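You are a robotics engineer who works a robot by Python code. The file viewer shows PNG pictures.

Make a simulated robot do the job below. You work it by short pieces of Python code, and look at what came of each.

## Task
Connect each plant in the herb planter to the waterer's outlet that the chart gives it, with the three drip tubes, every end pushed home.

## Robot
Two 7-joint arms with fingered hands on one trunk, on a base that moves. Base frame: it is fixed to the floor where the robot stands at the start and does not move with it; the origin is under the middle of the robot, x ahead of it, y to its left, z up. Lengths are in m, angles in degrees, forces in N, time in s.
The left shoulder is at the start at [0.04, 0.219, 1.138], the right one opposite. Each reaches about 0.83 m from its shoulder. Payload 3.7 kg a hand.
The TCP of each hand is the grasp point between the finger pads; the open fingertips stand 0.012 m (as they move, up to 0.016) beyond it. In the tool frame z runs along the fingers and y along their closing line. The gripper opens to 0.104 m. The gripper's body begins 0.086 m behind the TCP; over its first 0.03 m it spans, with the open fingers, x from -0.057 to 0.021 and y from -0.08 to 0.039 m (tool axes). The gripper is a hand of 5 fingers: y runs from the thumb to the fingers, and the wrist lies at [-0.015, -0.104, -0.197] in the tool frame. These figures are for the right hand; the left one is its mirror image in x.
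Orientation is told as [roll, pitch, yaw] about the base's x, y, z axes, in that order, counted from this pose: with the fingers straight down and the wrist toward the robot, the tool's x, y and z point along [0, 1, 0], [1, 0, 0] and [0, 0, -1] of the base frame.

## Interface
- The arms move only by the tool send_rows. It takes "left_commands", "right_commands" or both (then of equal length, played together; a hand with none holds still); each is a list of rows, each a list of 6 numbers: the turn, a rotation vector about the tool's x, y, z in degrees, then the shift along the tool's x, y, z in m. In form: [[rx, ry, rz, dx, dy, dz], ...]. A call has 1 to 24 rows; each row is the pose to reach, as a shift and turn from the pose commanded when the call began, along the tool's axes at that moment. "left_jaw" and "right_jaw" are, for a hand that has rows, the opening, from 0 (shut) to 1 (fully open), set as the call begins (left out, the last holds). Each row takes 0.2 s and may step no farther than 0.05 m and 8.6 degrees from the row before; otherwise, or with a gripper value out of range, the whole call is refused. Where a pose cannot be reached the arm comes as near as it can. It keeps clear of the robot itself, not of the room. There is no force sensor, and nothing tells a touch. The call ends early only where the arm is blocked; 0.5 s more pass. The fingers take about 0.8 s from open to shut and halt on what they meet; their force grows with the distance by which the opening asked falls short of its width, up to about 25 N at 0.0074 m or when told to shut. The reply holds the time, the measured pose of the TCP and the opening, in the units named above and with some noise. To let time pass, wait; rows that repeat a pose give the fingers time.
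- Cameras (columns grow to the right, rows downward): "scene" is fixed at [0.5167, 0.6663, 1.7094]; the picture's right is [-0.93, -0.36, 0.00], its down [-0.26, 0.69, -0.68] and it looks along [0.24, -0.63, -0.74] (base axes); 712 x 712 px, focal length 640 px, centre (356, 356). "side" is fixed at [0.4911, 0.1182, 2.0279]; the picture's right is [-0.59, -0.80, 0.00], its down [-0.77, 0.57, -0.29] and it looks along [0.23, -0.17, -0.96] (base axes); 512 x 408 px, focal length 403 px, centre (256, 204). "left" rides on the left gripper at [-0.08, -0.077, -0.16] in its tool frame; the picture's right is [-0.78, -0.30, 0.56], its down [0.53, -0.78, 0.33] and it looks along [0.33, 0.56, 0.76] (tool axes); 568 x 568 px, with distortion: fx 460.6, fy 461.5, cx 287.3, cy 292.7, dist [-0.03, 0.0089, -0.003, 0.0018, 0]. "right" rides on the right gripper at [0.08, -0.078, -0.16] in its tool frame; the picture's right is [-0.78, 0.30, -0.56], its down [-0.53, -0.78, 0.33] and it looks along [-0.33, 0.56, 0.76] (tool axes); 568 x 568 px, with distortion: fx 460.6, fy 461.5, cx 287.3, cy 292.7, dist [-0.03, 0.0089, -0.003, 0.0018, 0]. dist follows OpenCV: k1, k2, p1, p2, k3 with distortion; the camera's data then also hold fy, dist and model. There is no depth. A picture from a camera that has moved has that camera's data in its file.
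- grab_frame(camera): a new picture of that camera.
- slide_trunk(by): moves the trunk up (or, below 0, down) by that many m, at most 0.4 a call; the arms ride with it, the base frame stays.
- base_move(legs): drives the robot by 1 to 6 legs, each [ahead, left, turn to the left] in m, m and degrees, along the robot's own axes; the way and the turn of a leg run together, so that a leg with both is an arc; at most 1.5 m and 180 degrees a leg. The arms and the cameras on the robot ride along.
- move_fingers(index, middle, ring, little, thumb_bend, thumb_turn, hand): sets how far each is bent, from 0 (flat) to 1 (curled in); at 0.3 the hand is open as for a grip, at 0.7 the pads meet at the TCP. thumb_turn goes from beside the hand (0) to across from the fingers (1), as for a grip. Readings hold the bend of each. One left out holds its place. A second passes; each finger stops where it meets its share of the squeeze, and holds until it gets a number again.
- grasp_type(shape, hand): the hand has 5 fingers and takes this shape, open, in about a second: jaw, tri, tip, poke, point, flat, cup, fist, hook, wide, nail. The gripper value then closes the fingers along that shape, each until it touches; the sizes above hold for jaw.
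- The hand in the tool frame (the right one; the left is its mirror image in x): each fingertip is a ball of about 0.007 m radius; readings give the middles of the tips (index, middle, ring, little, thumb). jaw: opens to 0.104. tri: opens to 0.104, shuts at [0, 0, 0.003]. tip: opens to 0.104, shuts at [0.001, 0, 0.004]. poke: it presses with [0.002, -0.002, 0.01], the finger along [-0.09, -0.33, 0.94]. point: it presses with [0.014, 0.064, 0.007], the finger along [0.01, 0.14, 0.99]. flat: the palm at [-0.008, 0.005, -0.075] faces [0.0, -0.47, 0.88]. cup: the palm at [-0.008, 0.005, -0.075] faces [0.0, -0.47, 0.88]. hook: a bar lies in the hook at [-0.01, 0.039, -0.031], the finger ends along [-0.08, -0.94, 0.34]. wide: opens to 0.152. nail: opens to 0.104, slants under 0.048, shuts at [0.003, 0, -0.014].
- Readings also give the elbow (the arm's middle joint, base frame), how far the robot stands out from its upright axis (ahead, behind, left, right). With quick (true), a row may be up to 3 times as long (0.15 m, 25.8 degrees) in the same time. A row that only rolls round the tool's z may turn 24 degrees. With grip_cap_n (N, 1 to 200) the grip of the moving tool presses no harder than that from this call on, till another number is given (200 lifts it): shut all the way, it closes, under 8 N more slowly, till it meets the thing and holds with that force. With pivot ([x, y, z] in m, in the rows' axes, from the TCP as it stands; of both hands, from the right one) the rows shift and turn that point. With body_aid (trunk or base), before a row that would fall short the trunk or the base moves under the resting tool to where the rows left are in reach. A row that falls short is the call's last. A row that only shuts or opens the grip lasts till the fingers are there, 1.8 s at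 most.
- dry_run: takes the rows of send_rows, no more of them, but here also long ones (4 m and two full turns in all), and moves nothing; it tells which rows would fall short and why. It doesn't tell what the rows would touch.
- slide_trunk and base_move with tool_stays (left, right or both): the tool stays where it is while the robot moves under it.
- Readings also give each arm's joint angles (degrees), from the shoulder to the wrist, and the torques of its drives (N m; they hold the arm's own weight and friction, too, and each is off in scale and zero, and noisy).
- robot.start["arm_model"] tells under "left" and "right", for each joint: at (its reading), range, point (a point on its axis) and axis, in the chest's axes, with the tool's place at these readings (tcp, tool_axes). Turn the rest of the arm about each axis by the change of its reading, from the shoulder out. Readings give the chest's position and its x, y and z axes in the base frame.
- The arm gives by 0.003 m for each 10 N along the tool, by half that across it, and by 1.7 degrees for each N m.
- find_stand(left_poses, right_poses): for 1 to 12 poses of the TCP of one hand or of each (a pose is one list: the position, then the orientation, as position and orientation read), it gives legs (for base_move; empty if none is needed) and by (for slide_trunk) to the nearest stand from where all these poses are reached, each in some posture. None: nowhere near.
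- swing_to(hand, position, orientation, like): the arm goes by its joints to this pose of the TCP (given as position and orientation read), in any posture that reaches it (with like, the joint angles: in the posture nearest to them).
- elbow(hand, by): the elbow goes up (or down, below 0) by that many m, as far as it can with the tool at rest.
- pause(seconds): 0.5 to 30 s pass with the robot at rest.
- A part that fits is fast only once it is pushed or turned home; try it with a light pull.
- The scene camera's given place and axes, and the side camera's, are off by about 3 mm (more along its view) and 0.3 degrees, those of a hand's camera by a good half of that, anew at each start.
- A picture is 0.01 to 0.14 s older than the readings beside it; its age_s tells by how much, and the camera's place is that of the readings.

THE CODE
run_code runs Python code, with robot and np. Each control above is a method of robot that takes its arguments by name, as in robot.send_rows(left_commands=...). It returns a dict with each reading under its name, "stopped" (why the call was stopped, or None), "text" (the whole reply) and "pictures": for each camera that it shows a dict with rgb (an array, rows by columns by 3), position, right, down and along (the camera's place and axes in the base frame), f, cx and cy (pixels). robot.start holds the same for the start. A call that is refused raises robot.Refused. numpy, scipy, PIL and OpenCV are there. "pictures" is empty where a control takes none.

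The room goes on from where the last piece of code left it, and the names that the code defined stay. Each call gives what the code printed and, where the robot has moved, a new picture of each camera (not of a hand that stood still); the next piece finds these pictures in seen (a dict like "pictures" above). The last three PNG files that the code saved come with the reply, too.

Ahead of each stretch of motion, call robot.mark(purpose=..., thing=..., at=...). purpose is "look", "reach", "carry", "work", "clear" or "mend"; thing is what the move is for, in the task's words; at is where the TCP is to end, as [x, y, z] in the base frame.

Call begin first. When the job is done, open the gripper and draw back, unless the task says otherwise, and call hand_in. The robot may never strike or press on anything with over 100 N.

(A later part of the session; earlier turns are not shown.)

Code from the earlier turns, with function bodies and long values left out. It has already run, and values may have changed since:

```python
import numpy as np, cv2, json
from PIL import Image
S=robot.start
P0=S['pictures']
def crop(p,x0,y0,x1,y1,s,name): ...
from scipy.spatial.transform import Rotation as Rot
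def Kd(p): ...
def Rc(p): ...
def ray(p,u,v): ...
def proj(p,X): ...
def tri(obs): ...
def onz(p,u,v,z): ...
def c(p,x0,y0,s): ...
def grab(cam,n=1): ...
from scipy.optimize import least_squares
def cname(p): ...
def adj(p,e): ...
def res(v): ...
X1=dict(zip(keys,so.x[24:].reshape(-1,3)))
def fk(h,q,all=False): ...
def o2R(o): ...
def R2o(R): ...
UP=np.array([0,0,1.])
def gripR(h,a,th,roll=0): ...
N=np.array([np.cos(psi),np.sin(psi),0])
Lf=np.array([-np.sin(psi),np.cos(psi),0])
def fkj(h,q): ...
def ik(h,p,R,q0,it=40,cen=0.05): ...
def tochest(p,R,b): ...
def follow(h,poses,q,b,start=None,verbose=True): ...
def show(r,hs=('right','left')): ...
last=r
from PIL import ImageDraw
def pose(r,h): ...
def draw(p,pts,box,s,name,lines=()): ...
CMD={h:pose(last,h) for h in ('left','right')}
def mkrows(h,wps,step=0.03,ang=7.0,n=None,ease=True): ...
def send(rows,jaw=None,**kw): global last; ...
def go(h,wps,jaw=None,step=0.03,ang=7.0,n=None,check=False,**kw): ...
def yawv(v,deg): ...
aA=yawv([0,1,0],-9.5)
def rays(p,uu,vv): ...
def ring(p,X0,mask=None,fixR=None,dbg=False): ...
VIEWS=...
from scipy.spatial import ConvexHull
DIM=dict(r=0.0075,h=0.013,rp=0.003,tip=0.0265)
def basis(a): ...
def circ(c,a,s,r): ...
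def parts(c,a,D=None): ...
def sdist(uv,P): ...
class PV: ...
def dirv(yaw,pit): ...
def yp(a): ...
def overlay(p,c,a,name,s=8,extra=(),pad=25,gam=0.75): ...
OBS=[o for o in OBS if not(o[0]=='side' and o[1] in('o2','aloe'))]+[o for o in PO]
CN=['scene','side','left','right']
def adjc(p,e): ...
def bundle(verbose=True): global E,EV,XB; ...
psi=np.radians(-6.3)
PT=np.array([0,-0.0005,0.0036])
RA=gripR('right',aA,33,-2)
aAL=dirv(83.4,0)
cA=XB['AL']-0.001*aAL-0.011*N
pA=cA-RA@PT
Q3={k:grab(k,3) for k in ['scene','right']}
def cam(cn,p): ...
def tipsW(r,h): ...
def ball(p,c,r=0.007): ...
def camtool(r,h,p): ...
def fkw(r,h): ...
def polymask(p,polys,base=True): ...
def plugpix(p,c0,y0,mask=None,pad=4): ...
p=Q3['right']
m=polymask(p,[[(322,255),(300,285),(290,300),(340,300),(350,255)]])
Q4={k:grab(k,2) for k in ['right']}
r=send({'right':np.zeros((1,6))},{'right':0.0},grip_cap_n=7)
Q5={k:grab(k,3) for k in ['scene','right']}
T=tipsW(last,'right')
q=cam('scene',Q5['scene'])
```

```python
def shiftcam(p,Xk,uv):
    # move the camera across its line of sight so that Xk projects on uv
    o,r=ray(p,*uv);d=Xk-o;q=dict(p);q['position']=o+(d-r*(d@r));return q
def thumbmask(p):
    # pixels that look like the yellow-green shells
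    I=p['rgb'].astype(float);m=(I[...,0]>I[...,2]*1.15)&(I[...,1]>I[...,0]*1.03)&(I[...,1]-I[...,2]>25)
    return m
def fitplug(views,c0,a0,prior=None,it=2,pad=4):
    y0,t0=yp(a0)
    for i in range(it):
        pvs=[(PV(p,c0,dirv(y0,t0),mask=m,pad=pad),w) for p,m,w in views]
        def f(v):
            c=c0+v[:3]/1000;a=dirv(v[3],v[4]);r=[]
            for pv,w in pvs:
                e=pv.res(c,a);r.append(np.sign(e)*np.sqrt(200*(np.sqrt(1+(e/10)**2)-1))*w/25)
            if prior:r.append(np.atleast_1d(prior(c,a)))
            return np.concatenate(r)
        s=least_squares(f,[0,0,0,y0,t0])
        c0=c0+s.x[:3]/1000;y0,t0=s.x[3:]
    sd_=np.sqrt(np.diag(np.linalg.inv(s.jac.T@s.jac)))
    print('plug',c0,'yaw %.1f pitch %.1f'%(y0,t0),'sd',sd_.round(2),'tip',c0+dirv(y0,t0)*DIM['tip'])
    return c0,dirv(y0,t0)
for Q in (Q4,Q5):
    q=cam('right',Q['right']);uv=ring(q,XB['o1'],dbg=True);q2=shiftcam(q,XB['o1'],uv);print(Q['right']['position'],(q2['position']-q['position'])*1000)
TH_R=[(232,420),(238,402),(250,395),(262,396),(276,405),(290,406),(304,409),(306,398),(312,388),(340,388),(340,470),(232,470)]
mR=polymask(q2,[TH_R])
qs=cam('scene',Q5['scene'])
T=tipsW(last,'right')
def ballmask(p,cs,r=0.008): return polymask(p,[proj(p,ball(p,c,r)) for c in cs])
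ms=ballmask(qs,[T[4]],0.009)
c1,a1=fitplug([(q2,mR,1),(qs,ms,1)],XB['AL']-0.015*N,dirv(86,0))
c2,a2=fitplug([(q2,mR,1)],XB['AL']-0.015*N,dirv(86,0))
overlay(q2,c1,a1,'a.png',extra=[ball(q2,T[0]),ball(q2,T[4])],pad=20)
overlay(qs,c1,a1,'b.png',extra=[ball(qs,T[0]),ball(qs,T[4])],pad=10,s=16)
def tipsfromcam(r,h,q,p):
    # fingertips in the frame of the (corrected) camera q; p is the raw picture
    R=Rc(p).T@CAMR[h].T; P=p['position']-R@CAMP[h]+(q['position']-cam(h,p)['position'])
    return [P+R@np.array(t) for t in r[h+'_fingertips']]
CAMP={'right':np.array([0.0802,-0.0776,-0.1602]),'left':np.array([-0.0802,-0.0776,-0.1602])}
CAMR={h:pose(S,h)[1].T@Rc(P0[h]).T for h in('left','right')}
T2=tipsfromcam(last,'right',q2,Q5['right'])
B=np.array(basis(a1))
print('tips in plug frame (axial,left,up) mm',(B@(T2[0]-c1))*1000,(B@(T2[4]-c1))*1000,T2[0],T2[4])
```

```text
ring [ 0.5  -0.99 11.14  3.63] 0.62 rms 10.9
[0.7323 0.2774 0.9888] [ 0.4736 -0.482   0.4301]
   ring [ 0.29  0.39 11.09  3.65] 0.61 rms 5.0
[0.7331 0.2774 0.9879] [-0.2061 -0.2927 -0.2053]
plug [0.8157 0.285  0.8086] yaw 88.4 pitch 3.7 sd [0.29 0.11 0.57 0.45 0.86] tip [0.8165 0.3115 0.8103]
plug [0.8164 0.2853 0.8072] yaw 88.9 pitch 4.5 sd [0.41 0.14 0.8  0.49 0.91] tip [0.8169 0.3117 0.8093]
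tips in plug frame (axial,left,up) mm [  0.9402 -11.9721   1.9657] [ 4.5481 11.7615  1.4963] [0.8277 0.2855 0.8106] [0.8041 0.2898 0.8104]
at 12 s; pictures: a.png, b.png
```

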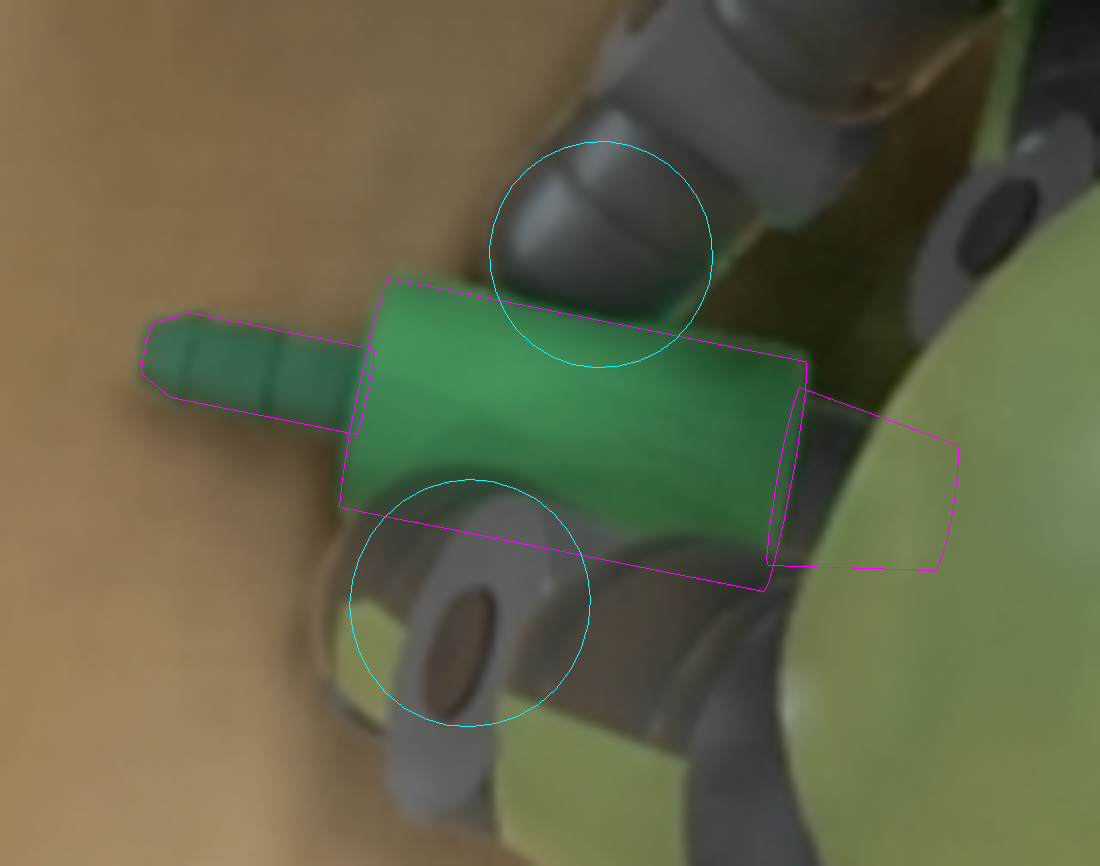

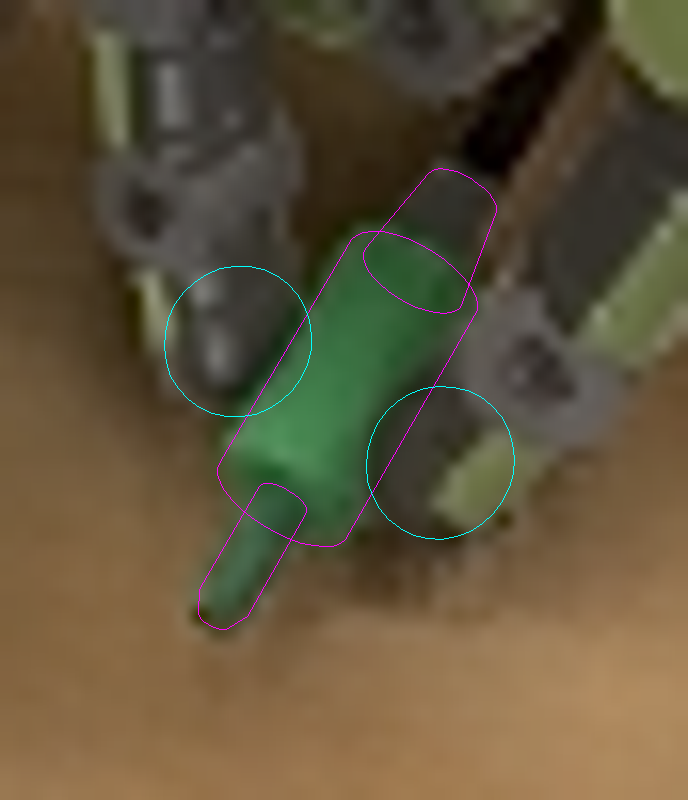

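```python
def tcpcam(h,q,p):
    R=Rc(p).T@CAMR[h].T; return p['position']-R@CAMP[h]+(q['position']-cam(h,p)['position']),R
Pn,Rn=tcpcam('right',q2,Q5['right'])
RA2=gripR('right',dirv(86.5,0),33,1.0)
PT=np.array([0.001,-0.0005,0.0036])
tg=c1-0.003*dirv(88.4,0)+0.0012*UP-0.0012*N-RA2@PT
print(Pn,tg,(tg-Pn)*1000)
robot.mark(purpose='reach',thing='waterer end of the rear drip tube',at=tg.tolist())
rows=mkrows('right',[(CMD['right'][0]+(tg-Pn),RA2)],n=2)
rows=np.r_[np.zeros((1,6)),rows]
r=send({'right':rows},{'right':0.23})
Q6={k:grab(k,3) for k in ['scene','right']}
q=cam('right',Q6['right']);uv=ring(q,XB['o1'],dbg=True);q2=shiftcam(q,XB['o1'],uv);print((q2['position']-q['position'])*1000)
T2=tipsfromcam(last,'right',q2,Q6['right'])
qs=cam('scene',Q6['scene'])
mR=polymask(q2,[[(304,409),(306,398),(312,388),(340,388),(340,470),(304,470)]])&ballmask(q2,[T2[4]],0.009)
c1,a1=fitplug([(q2,mR,1),(qs,ballmask(qs,[T2[4]],0.009),1)],c1,dirv(88,0))
B=np.array(basis(a1))
print('tips in plug frame (axial,left,up) mm',(B@(T2[0]-c1))*1000,(B@(T2[4]-c1))*1000,T2[0],T2[4])
overlay(q2,c1,a1,'a.png',extra=[ball(q2,T2[0]),ball(q2,T2[4])],pad=20)
```

```text
[0.8194 0.2838 0.8128] [0.8148 0.2793 0.8122] [-4.6018 -4.4482 -0.5773]
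right n 3 t 14.4 stopped None pos [0.8158 0.2804 0.8131] dev mm [0.8 3.5 1.4] deg [-0.  -0.  -0.1] w 0.0216
   q [87.7, 40.5, -118.6, 85.9, -126.9, 16.6, -86.7] tq [14.7, 0.41, 6.42, -0.85, -0.37, -0.55, 0.01] tips [-0.0004, 0.016, 0.0025] [-0.0002, -0.0184, 0.0037] chest [0.2212, 0.4035, 1.1403]
   ring [ 0.41 -0.92 11.15  3.69] 0.66 rms 6.5
[ 0.4499 -0.3349  0.35  ]
plug [0.8149 0.2856 0.8085] yaw 90.7 pitch 2.9 sd [0.18 0.11 0.43 0.35 0.79] tip [0.8146 0.3121 0.8099]
tips in plug frame (axial,left,up) mm [ -6.1507 -17.0971   2.0295] [-2.8382 17.1618  1.5858] [0.8321 0.2796 0.8102] [0.7978 0.2825 0.81  ]
at 14 s; pictures: scene, right, side, a.png
```

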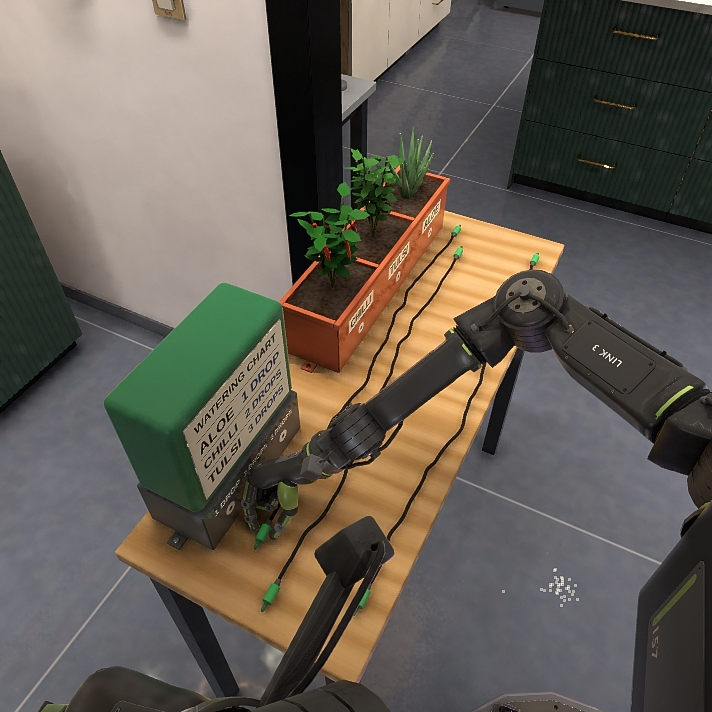

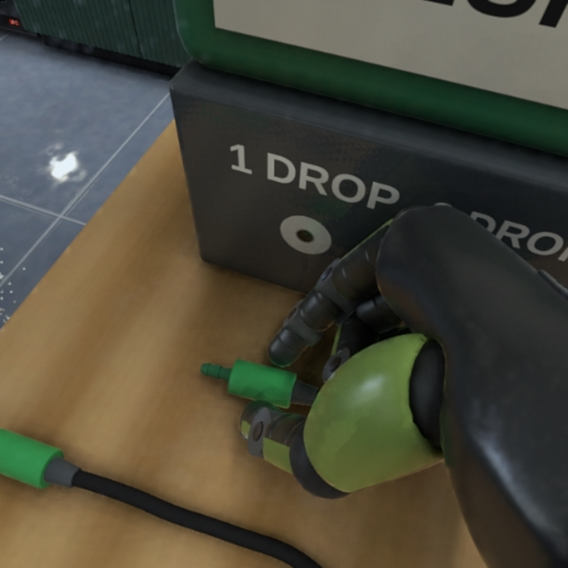

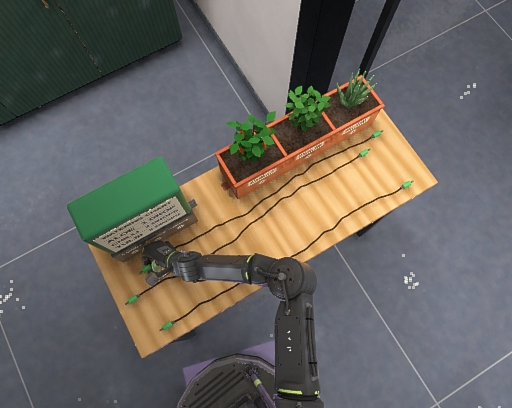

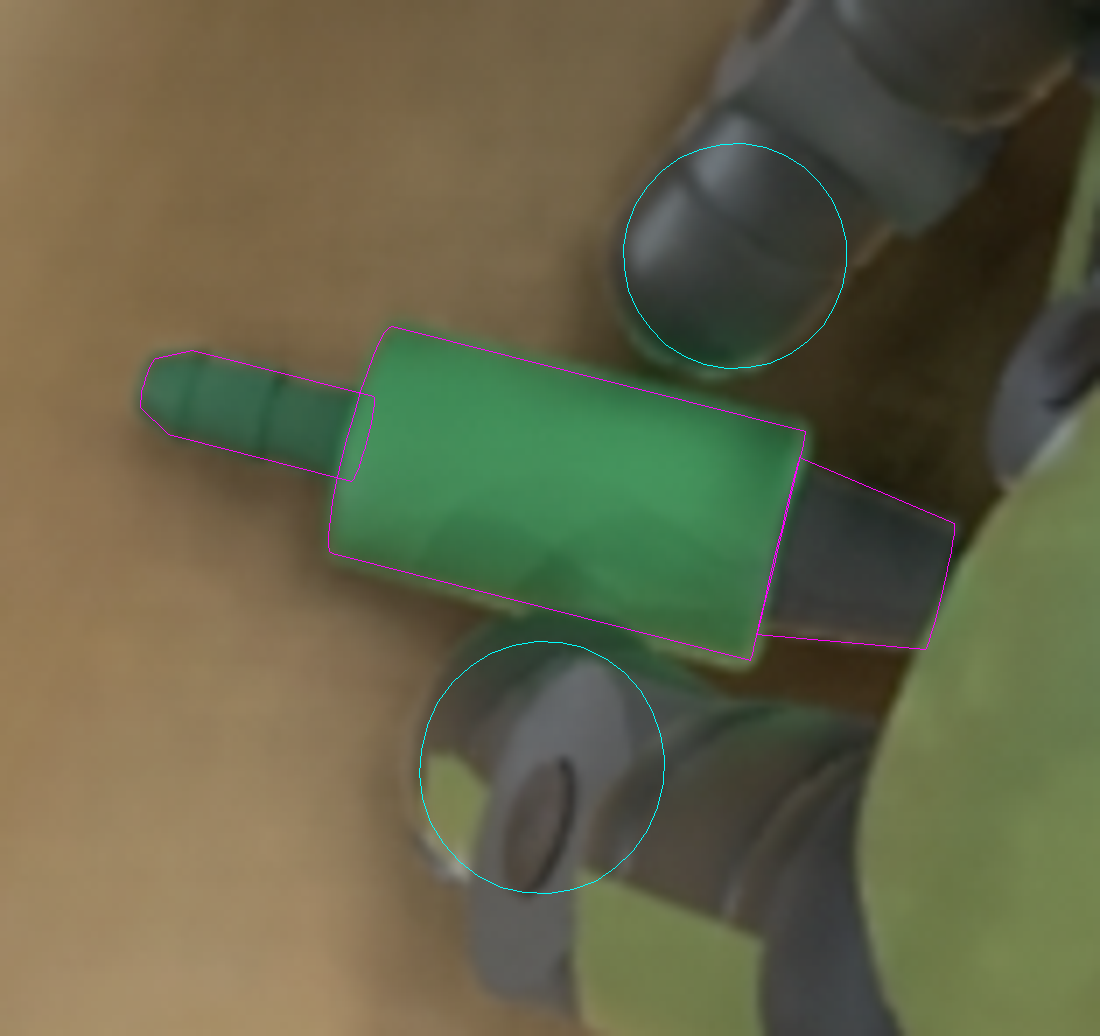

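```python
r=send({'right':np.zeros((1,6))},{'right':0.0},grip_cap_n=25)
Q7={k:grab(k,3) for k in ['scene','right']}
q=cam('right',Q7['right']);uv=ring(q,XB['o1'],dbg=True);q2=shiftcam(q,XB['o1'],uv);print((q2['position']-q['position'])*1000)
T2=tipsfromcam(last,'right',q2,Q7['right'])
qs=cam('scene',Q7['scene'])
mR=polymask(q2,[TH_R])&ballmask(q2,[T2[4]],0.009)
c1,a1=fitplug([(q2,mR,1),(qs,ballmask(qs,[T2[4]],0.009),1)],c1,dirv(90,0))
B=np.array(basis(a1))
print('tips in plug frame (axial,left,up) mm',(B@(T2[0]-c1))*1000,(B@(T2[4]-c1))*1000,T2[0],T2[4])
overlay(q2,c1,a1,'a.png',extra=[ball(q2,T2[0]),ball(q2,T2[4])],pad=20)
Pn,Rn=tcpcam('right',q2,Q7['right'])
HC,HA=Rn.T@(c1-Pn),Rn.T@a1;print('in hand',HC*1000,HA)
```

```text
right n 1 t 15.3 stopped None pos [0.8157 0.2803 0.8129] dev mm [0.7 3.4 1.2] deg [-0.  -0.  -0.1] w 0.0105
   q [87.7, 40.5, -118.7, 85.9, -126.8, 16.6, -86.7] tq [14.31, -0.14, 6.51, -1.17, -0.46, -0.5, 0.03] tips [0.0013, 0.0117, 0.0043] [0.0001, -0.0119, 0.0024] chest [0.2212, 0.4036, 1.1403]
   ring [ 0.42 -0.97 11.16  3.69] 0.63 rms 6.2
[ 0.4739 -0.348   0.3694]
plug [0.8153 0.2853 0.8091] yaw 89.8 pitch 2.8 sd [0.19 0.08 0.42 0.31 0.69] tip [0.8154 0.3118 0.8104]
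tips in plug frame (axial,left,up) mm [ -3.1329 -12.5155   0.6636] [-3.7499 11.1415  2.0688] [0.8278 0.2821 0.8096] [0.8041 0.2815 0.811 ]
in hand [ 2.9389 -0.9648  6.2519] [ 0.8621 -0.0582  0.5035]
at 15 s; pictures: scene, right, side, a.png
```

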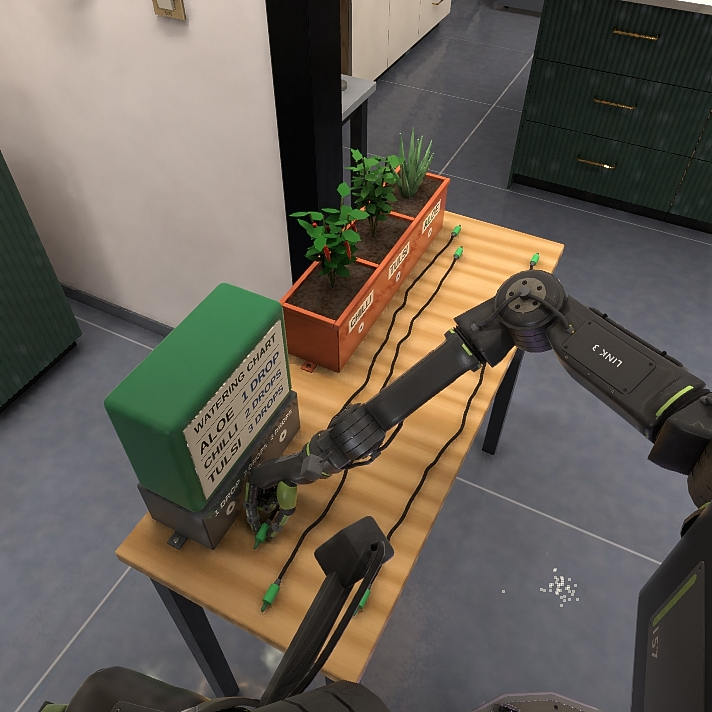

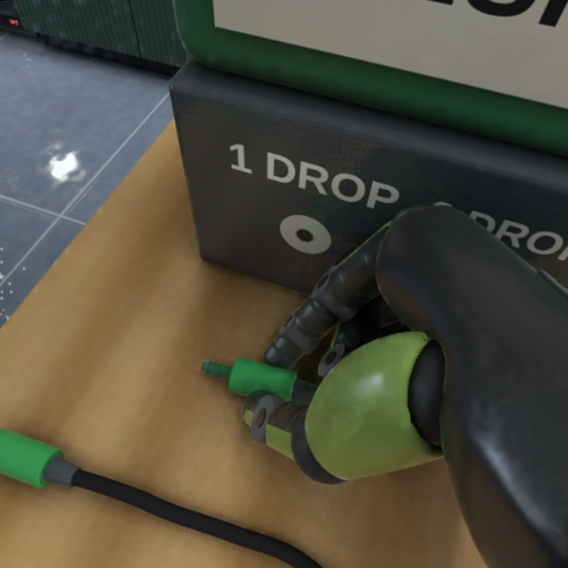

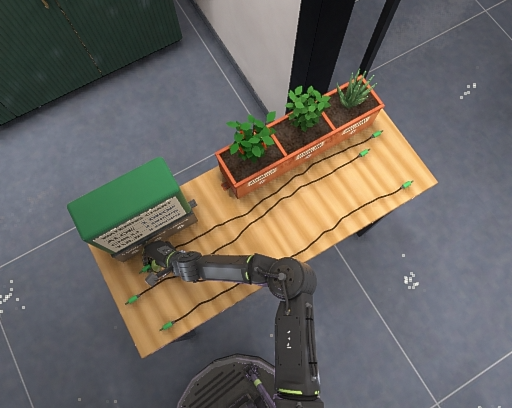

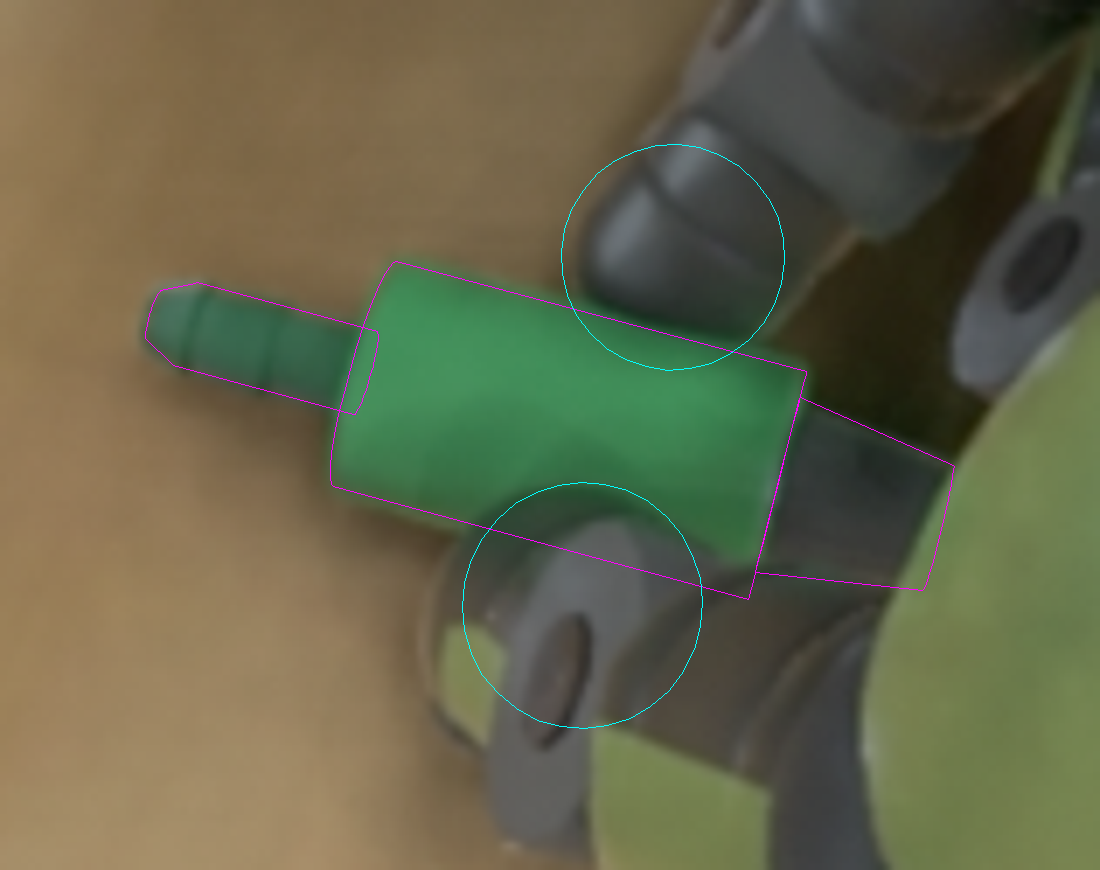

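```python
def alignR(R,ha,target):
    v=R@ha;v/=np.linalg.norm(v);ax=np.cross(v,target);s=np.linalg.norm(ax)
    return Rot.from_rotvec(ax/max(s,1e-9)*np.arctan2(s,v@target)).as_matrix()@R
def rotmid(R0,R1,s): return Rot.from_rotvec(s*Rot.from_matrix(R1@R0.T).as_rotvec()).as_matrix()@R0
HA=Rn.T@dirv(89.8,1.0)
RI=alignR(gripR('right',N,33,18),HA,N)
pI=XB['o3']-(0.012+DIM['tip'])*N-RI@HC
DEV=np.array([0.0007,0.003,0.0005])
p0,R0=CMD['right']
wps=[(p0+0.014*UP-0.002*N,R0),(p0+0.042*UP-0.035*N-0.035*Lf,rotmid(R0,RI,0.25)),(pI-DEV-0.04*N+0.03*Lf+0.008*UP,rotmid(R0,RI,0.75)),(pI-DEV-0.014*N,rotmid(R0,RI,0.98)),(pI-DEV,RI)]
robot.mark(purpose='carry',thing='rear drip tube to the 3 DROPS outlet',at=pI.tolist())
rows=mkrows('right',wps,step=0.015,ang=6.5);print(len(rows))
d=robot.dry_run(right_commands=rows.tolist());print(d['text'])
if 'every row' in d['text']:
    r=send({'right':rows})
    Q8={k:grab(k,3) for k in ['scene','right','side']}
    q=cam('right',Q8['right']);Pn,Rn=tcpcam('right',q,Q8['right'])
    overlay(q,Pn+Rn@HC,Rn@HA,'a.png',extra=[circ(XB['o3'],N,0,0.011),circ(XB['o3'],N,0,0.0035)],pad=25)
    qs=cam('scene',Q8['scene'])
    overlay(qs,Pn+Rn@HC,Rn@HA,'b.png',extra=[circ(XB['o3'],N,0,0.011)],pad=20,s=14)
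```

```text
20
every row is in reach
right fingertips at the last pose, as now bent (base frame): [[0.806, 0.124, 0.842], [0.772, 0.131, 0.885], [0.755, 0.139, 0.884], [0.742, 0.142, 0.885], [0.809, 0.146, 0.85]]
right n 20 t 19.8 stopped None pos [0.8043 0.1346 0.85  ] dev mm [-1.1  2.4  0.4] deg [ 0.07  0.07 -0.11] w 0.0097
   q [79.6, 42.5, -94.0, 92.9, -130.5, 88.2, -9.6] tq [14.12, 1.66, 5.97, -0.27, -0.88, 0.19, -0.05] tips [0.0013, 0.0117, 0.0043] [0.0001, -0.0119, 0.0024] chest [0.2211, 0.4035, 1.1405]
at 20 s; pictures: scene, right, side, a.png, b.png
```

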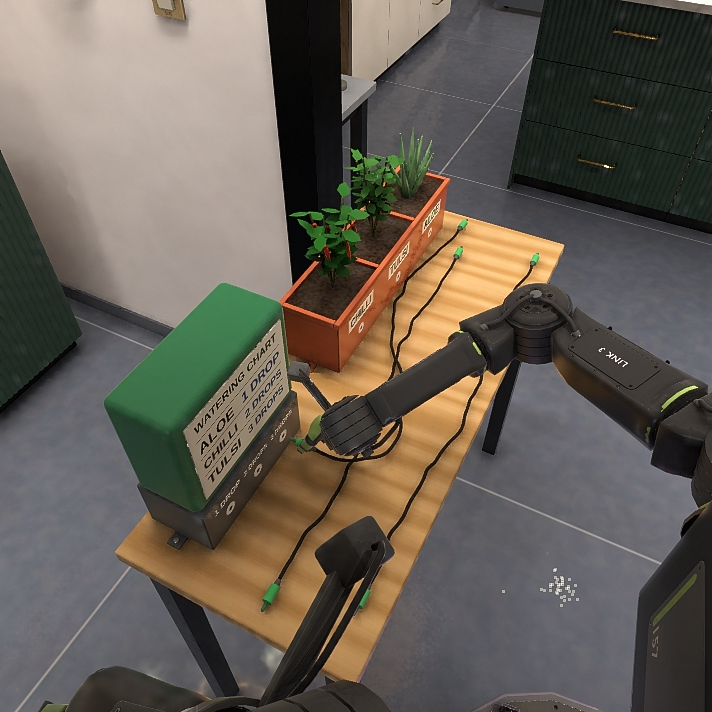

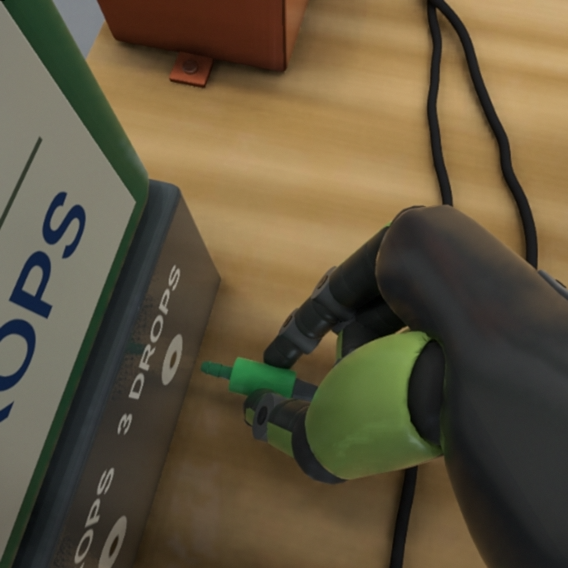

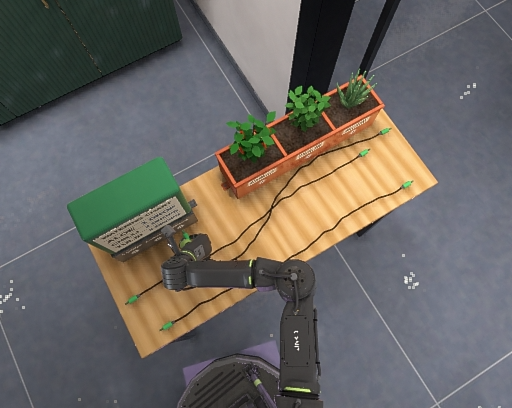

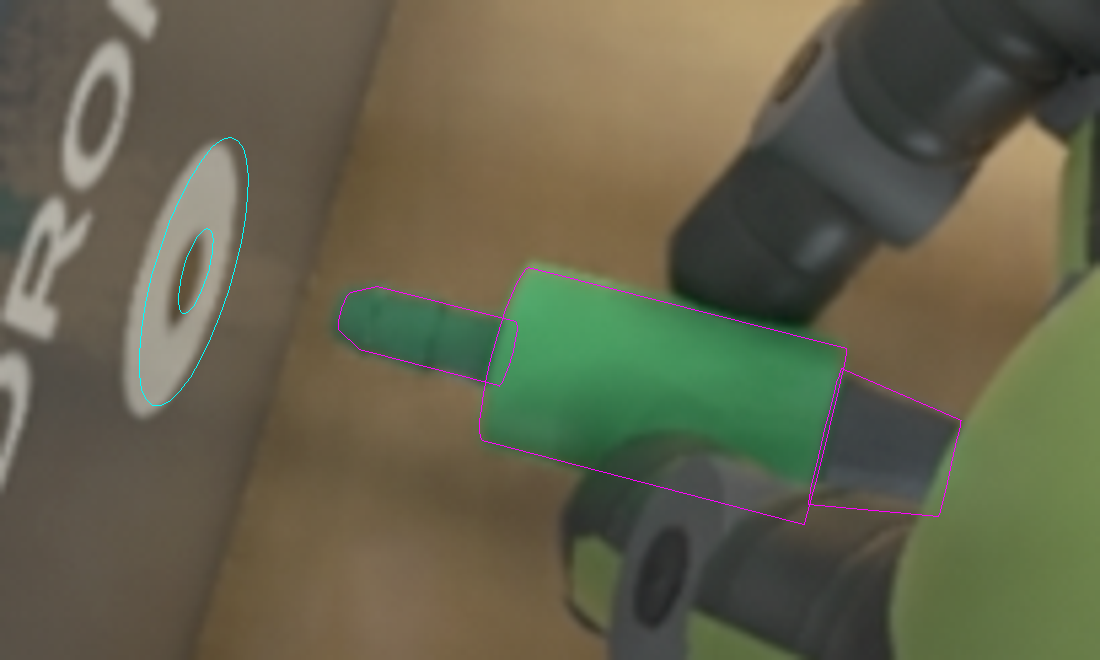

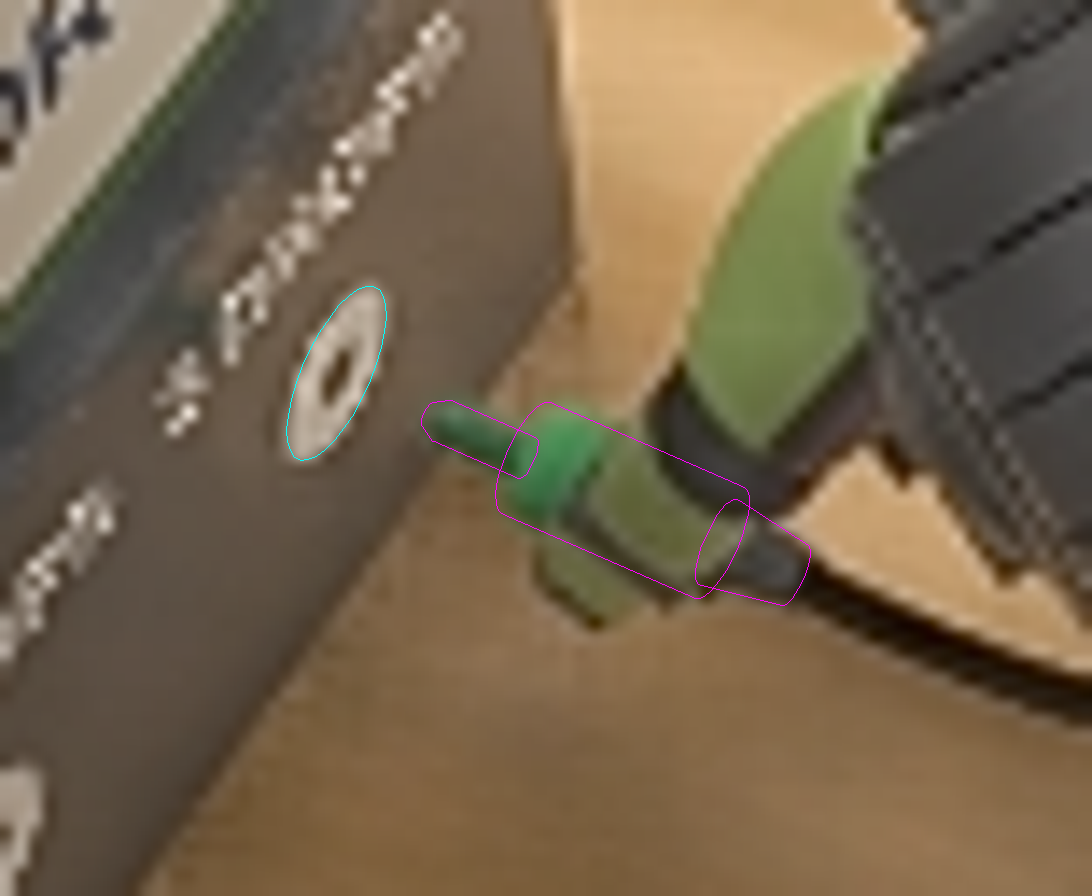

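```python
def bundle(verbose=True):
    global E,XB,EV
    keys=sorted({o[1] for o in OBS});vs=[v for v in VIEWS if VIEWS[v][0] in('left','right')]
    byv={v:([keys.index(o[1]) for o in OBS if o[0]==v],np.array([o[2] for o in OBS if o[0]==v])) for v in VIEWS}
    n0=24+6*len(vs)
    def unpack(x):
        E={k:x[6*i:6*i+6]*1e-3 for i,k in enumerate(CN)};EV={k:x[24+6*i:30+6*i]*1e-3 for i,k in enumerate(vs)}
        return E,EV,x[n0:].reshape(-1,3)*1e-3
    def f(x,det=False):
        E,EV,pts=unpack(x);r=[];D=dict(zip(keys,pts))
        for v,(cn,p) in VIEWS.items():
            idx,uv=byv[v]
            if not idx: continue
            d=proj(adjc(p,E[cn]+EV.get(v,0)),pts[idx])-uv
            sg=np.array([0.15 if keys[i][0] in 'octa' and cn!='side' else 0.4 for i in idx])
            if det: print(v,' '.join('%s(%.1f,%.1f)'%(keys[i],*q) for i,q in zip(idx,d)),(EV[v]*1e3).round(2) if v in EV else '')
            r.append((d/sg[:,None]).ravel())
        for k in CN:
            s=1 if k in('scene','side') else 0.55
            r+=[E[k][:3]/(np.array([0.002,0.002,0.004])*s),E[k][3:]/np.radians(0.2*s)]
        for k in vs: r+=[EV[k][:3]/0.0006,EV[k][3:]/np.radians(0.08)]
        for g,sg in [([k for k in keys if k[0] in 'ABC'],0.0003),(['o1','o2','o3'],0.0001),(['chilli','tulsi','aloe'],0.0001)]:
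            zs=np.array([D[k][2] for k in g]);r.append((zs-zs.mean())/sg)
        r+=[(D['o1']+D['o3']-2*D['o2'])/0.0001,(D['chilli']+D['aloe']-2*D['tulsi'])/0.0001]
        r.append([(np.linalg.norm(D['o1']-D['o3'])-0.15)/0.0002,(np.linalg.norm(D['chilli']-D['aloe'])-0.34)/0.0004])
        return np.concatenate(r)
    x0=np.r_[np.zeros(n0),np.concatenate([XB.get(k,X1.get(k)) for k in keys])*1e3]
    s=least_squares(f,x0,loss='soft_l1',f_scale=1.5)
    E,EV,pts=unpack(s.x);XB=dict(zip(keys,pts))
    sd_=np.sqrt(np.diag(np.linalg.inv(s.jac.T@s.jac)))
    if verbose:
        f(s.x,True)
        for i,k in enumerate(CN):print(k,(E[k][:3]*1e3).round(2),np.degrees(E[k][3:]).round(3),'sd',sd_[6*i:6*i+3].round(2))
        for k,q in zip(keys,sd_[n0:].reshape(-1,3)):print(k,XB[k],q.round(2))
def ring2(p,X0,**kw):
    # two passes, so that a poor start does not matter
    uv=ring(p,X0,**kw);return ring(shiftcam(p,X0,uv),X0,**kw)
p=Q8['right'];q=cam('right',p);VIEWS['r8']=('right',p)
q2=shiftcam(q,XB['o3'],(172.5,360))
OBS.append(('r8','o3',ring(q2,XB['o3'],dbg=True)))
OBS.append(('r8','o2',ring(q2,XB['o2'],dbg=True)) if proj(q2,XB['o2'])[0][1]<530 else ('r5','o1',ring(cam('right',Q5['right']),XB['o1'])))
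if OBS[-1][0]=='r5':VIEWS['r5']=('right',Q5['right'])
print(OBS[-2:])
bundle()
q2=adjc(p,E['right']+EV['r8']);qs=cam('scene',Q8['scene'])
qs=shiftcam(qs,XB['o3'],ring(qs,XB['o3'],fixR=(0.011,0.0035)))
Pn,Rn=tcpcam('right',q2,p);T2=tipsfromcam(last,'right',q2,p)
mR=polymask(q2,[TH_R])&ballmask(q2,[T2[4]],0.009)
def frontmask(p,c,a,s0=0.009):
    return polymask(p,[proj(p,x)[ConvexHull(proj(p,x)).vertices] for x in [np.r_[circ(c,a,-0.05,0.014),circ(c,a,s0-0.004,0.014)]]])
c0,a0=Pn+Rn@HC,Rn@HA
def rel(c,a,k):
    B=np.array([N,Lf,UP]);print('tip-hole (n,left,up) mm',(B@(c+a*DIM['tip']-XB[k])*1000).round(2),'centre',(B@(c-XB[k])*1000).round(2),'yaw,pitch',np.round(np.array(yp(a))-[np.degrees(psi),0],1))
rel(c0,a0,'o3')
c,a=fitplug([(q2,mR,1)],c0,a0);rel(c,a,'o3')
c,a=fitplug([(q2,mR,1),(qs,frontmask(qs,c0,a0,0.004),1.5)],c0,a0);rel(c,a,'o3')
overlay(qs,c,a,'b.png',extra=[circ(XB['o3'],N,0,0.011)],pad=10,s=20)
overlay(q2,c,a,'a.png',extra=[circ(XB['o3'],N,0,0.011),circ(XB['o3'],N,0,0.0035)],pad=15)
```

```text
ring [-0.17 -0.88 11.21  3.76] 0.63 rms 6.5
[('r8', 'o3', array([173.1473, 359.9297])), ('r5', 'o1', array([301.936 , 242.0861]))]
scene o1(0.0,-0.0) o2(-0.0,-0.0) o3(-0.0,0.0) chilli(0.0,0.0) tulsi(-0.0,-0.1) aloe(-0.0,0.1) AL(-0.1,-0.0) BL(-0.2,0.4) CL(0.1,-0.1) AR(0.0,-0.1) BR(0.1,-0.3) CR(0.0,-0.2) 
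side o1(0.1,-0.1) o3(-0.0,-0.2) chilli(0.1,-0.1) tulsi(0.0,-0.1) AL(-0.1,0.1) BL(-0.1,0.1) CL(0.1,0.1) AR(-0.1,0.0) BR(0.0,0.0) CR(-0.1,0.1) 
l0 o1(0.1,0.0) o2(0.0,0.0) o3(-0.0,-0.0) AL(-0.2,-0.1) BL(-0.4,0.0) CL(-0.2,-0.0) [-0.01 -0.03  0.01  0.16  0.05  0.54]
r0 chilli(-0.0,-0.0) tulsi(-0.0,-0.0) aloe(0.1,0.0) BR(-0.1,-0.1) [ 0.02 -0.23 -0.18  0.98  0.21  0.03]
r1 o1(0.0,0.0) o2(-0.0,-0.0) o3(-0.0,0.0) AL(-0.0,-0.2) [-0.06 -0.02  0.08  0.02 -0.13  0.35]
r2 o1(-0.0,0.0) AL(-0.0,0.0) BL(-0.0,-0.1) [-0.46 -0.28  0.03  0.38 -0.59  0.35]
r3 o1(-0.0,-0.0) AL(0.1,0.1) BL(0.2,0.2) [ 0.31  0.28  0.08 -0.1   0.26 -1.4 ]
r8 o3(0.0,-0.0) [ 0.12 -0.09  0.04  0.1   0.13  0.01]
r5 o1(0.0,0.0) [ 0.14  0.22  0.02 -0.22  0.15  0.02]
scene [-0.52 -0.81 -4.2 ] [0.162 0.006 0.011] sd [1.65 1.67 1.6 ]
side [ 0.53 -0.09  0.32] [-0.007  0.033 -0.005] sd [1.84 1.82 2.  ]
left [-0.05 -0.1   0.18] [0.017 0.005 0.06 ] sd [0.96 0.97 1.43]
right [ 0.37 -0.46  1.07] [ 0.162  0.007 -0.047] sd [0.61 0.75 1.23]
AL [0.8316 0.2837 0.809 ] [0.76 0.57 1.52]
AR [ 0.7386 -0.5635  0.809 ] [1.53 1.81 1.54]
BL [0.7619 0.3661 0.8091] [0.68 0.7  1.51]
BR [ 0.7123 -0.4861  0.8089] [1.34 1.3  1.53]
CL [0.6384 0.3243 0.8089] [0.74 0.74 1.52]
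CR [ 0.5472 -0.5235  0.809 ] [1.47 1.78 1.54]
aloe [ 0.7825 -0.4886  0.8477] [1.19 1.15 1.6 ]
chilli [ 0.8196 -0.1507  0.8477] [0.87 1.   1.6 ]
o1 [0.8674 0.2813 0.8468] [0.72 0.55 1.35]
o2 [0.8592 0.2068 0.8468] [0.69 0.54 1.35]
o3 [0.851  0.1322 0.8468] [0.69 0.54 1.35]
tulsi [ 0.801  -0.3196  0.8477] [0.99 1.06 1.6 ]
tip-hole (n,left,up) mm [-13.31  -0.19  -0.33] centre [-39.81  -0.19  -0.29] yaw,pitch [ 0.  -0.1]
plug [0.8118 0.1355 0.8444] yaw -5.4 pitch 5.4 sd [0.13 0.09 0.65 0.19 0.95] tip [0.8381 0.133  0.8468]
tip-hole (n,left,up) mm [-12.94  -0.62   0.  ] centre [-39.32  -1.05  -2.48] yaw,pitch [0.9 5.4]
plug [0.8119 0.1354 0.8438] yaw -5.3 pitch 5.4 sd [0.12 0.08 0.47 0.18 0.94] tip [0.8381 0.1329 0.8463]
tip-hole (n,left,up) mm [-12.88  -0.67  -0.5 ] centre [-39.26  -1.11  -3.  ] yaw,pitch [1.  5.4]
at 20 s; pictures: b.png, a.png
```

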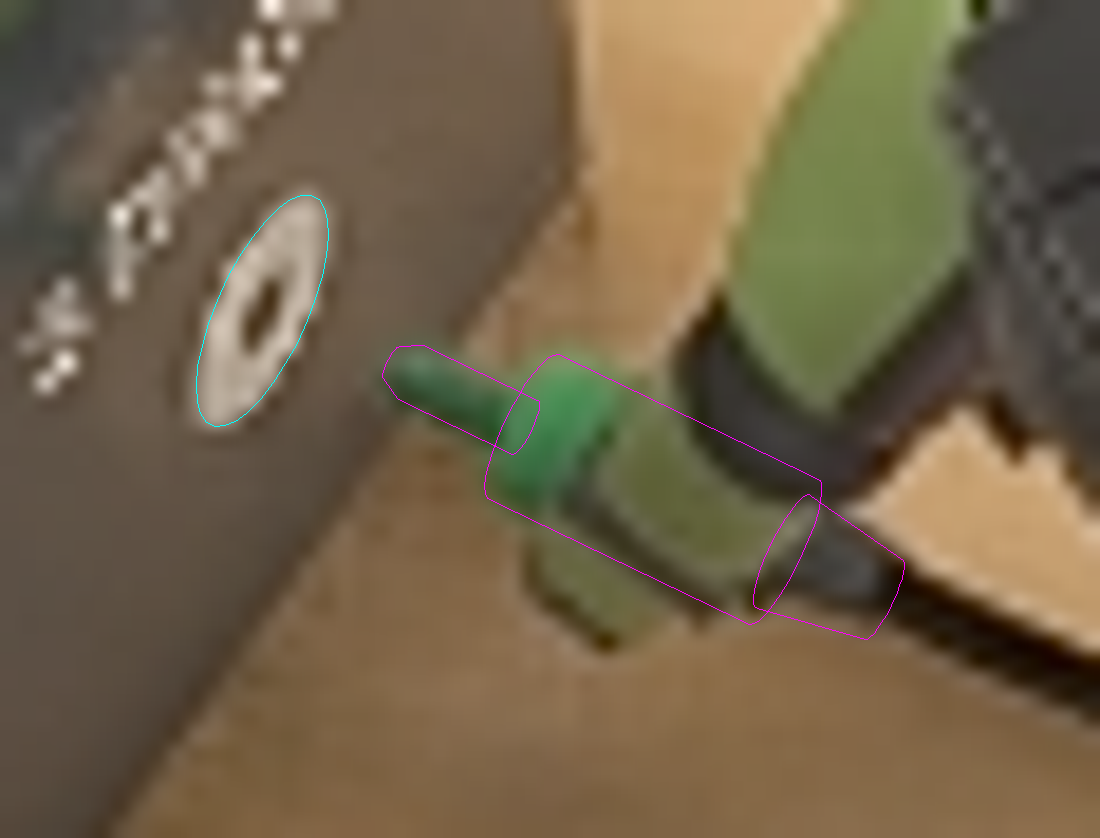

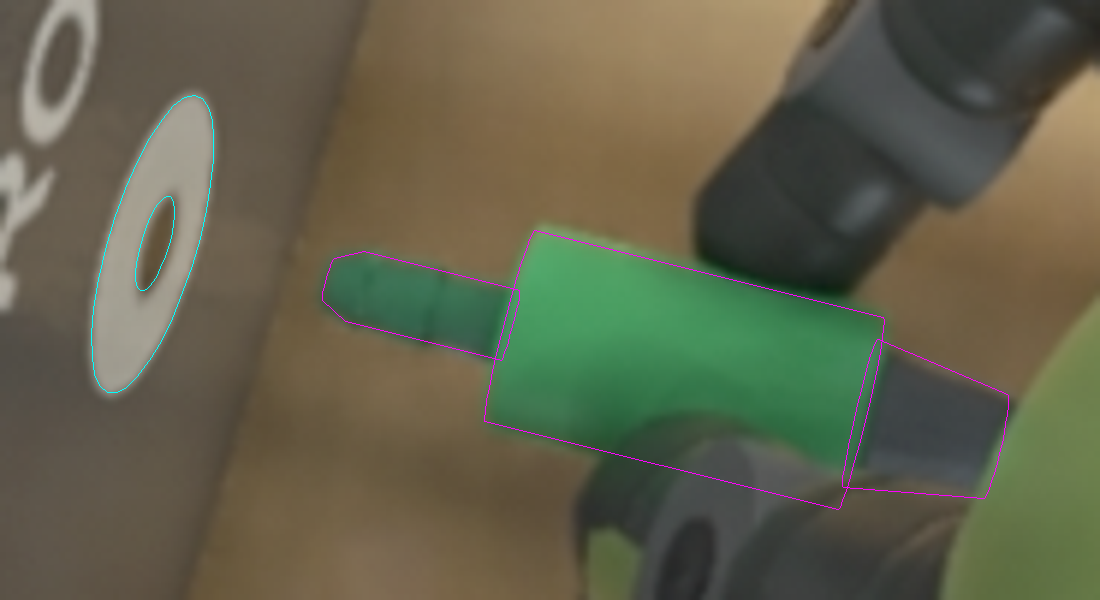

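```python
robot.mark(purpose='work',thing='push the rear drip tube into the 3 DROPS outlet',at=(pI+0.026*N).tolist())
p0,R0=CMD['right'];cor=0.0006*Lf+0.0003*UP
r=go('right',[(p0+cor+0.008*N,R0),(p0+cor+0.018*N,R0)],n=4)
def look(h,k,name='a.png',both=True):
    Q={kk:grab(kk,3) for kk in ['scene',h]}
    q=cam(h,Q[h]);Pn,Rn=tcpcam(h,q,Q[h]);c,a=Pn+Rn@HC,Rn@HA
    rel(c,a,k)
    overlay(q,c,a,name,extra=[circ(XB[k],N,0,0.011)],pad=20)
    if both:
        qs=cam('scene',Q['scene']);overlay(qs,c,a,'b.png',extra=[circ(XB[k],N,0,0.011)],pad=12,s=16)
    return Q
Q9=look('right','o3')
```

```text
right n 4 t 21.0 stopped None pos [0.8222 0.1338 0.8503] dev mm [-1.2  3.   0.4] deg [ 0.09  0.17 -0.08] w 0.0096
   q [79.8, 40.6, -93.8, 88.1, -130.1, 86.8, -12.0] tq [15.99, 0.29, 6.81, -0.36, -0.97, -0.07, -0.02] tips [0.0013, 0.0117, 0.0043] [0.0001, -0.0119, 0.0024] chest [0.221, 0.4035, 1.1405]
tip-hole (n,left,up) mm [ 3.64  0.72 -0.12] centre [-22.86   0.74  -0.01] yaw,pitch [-0.  -0.2]
at 21 s; pictures: scene, right, side, a.png, b.png
```

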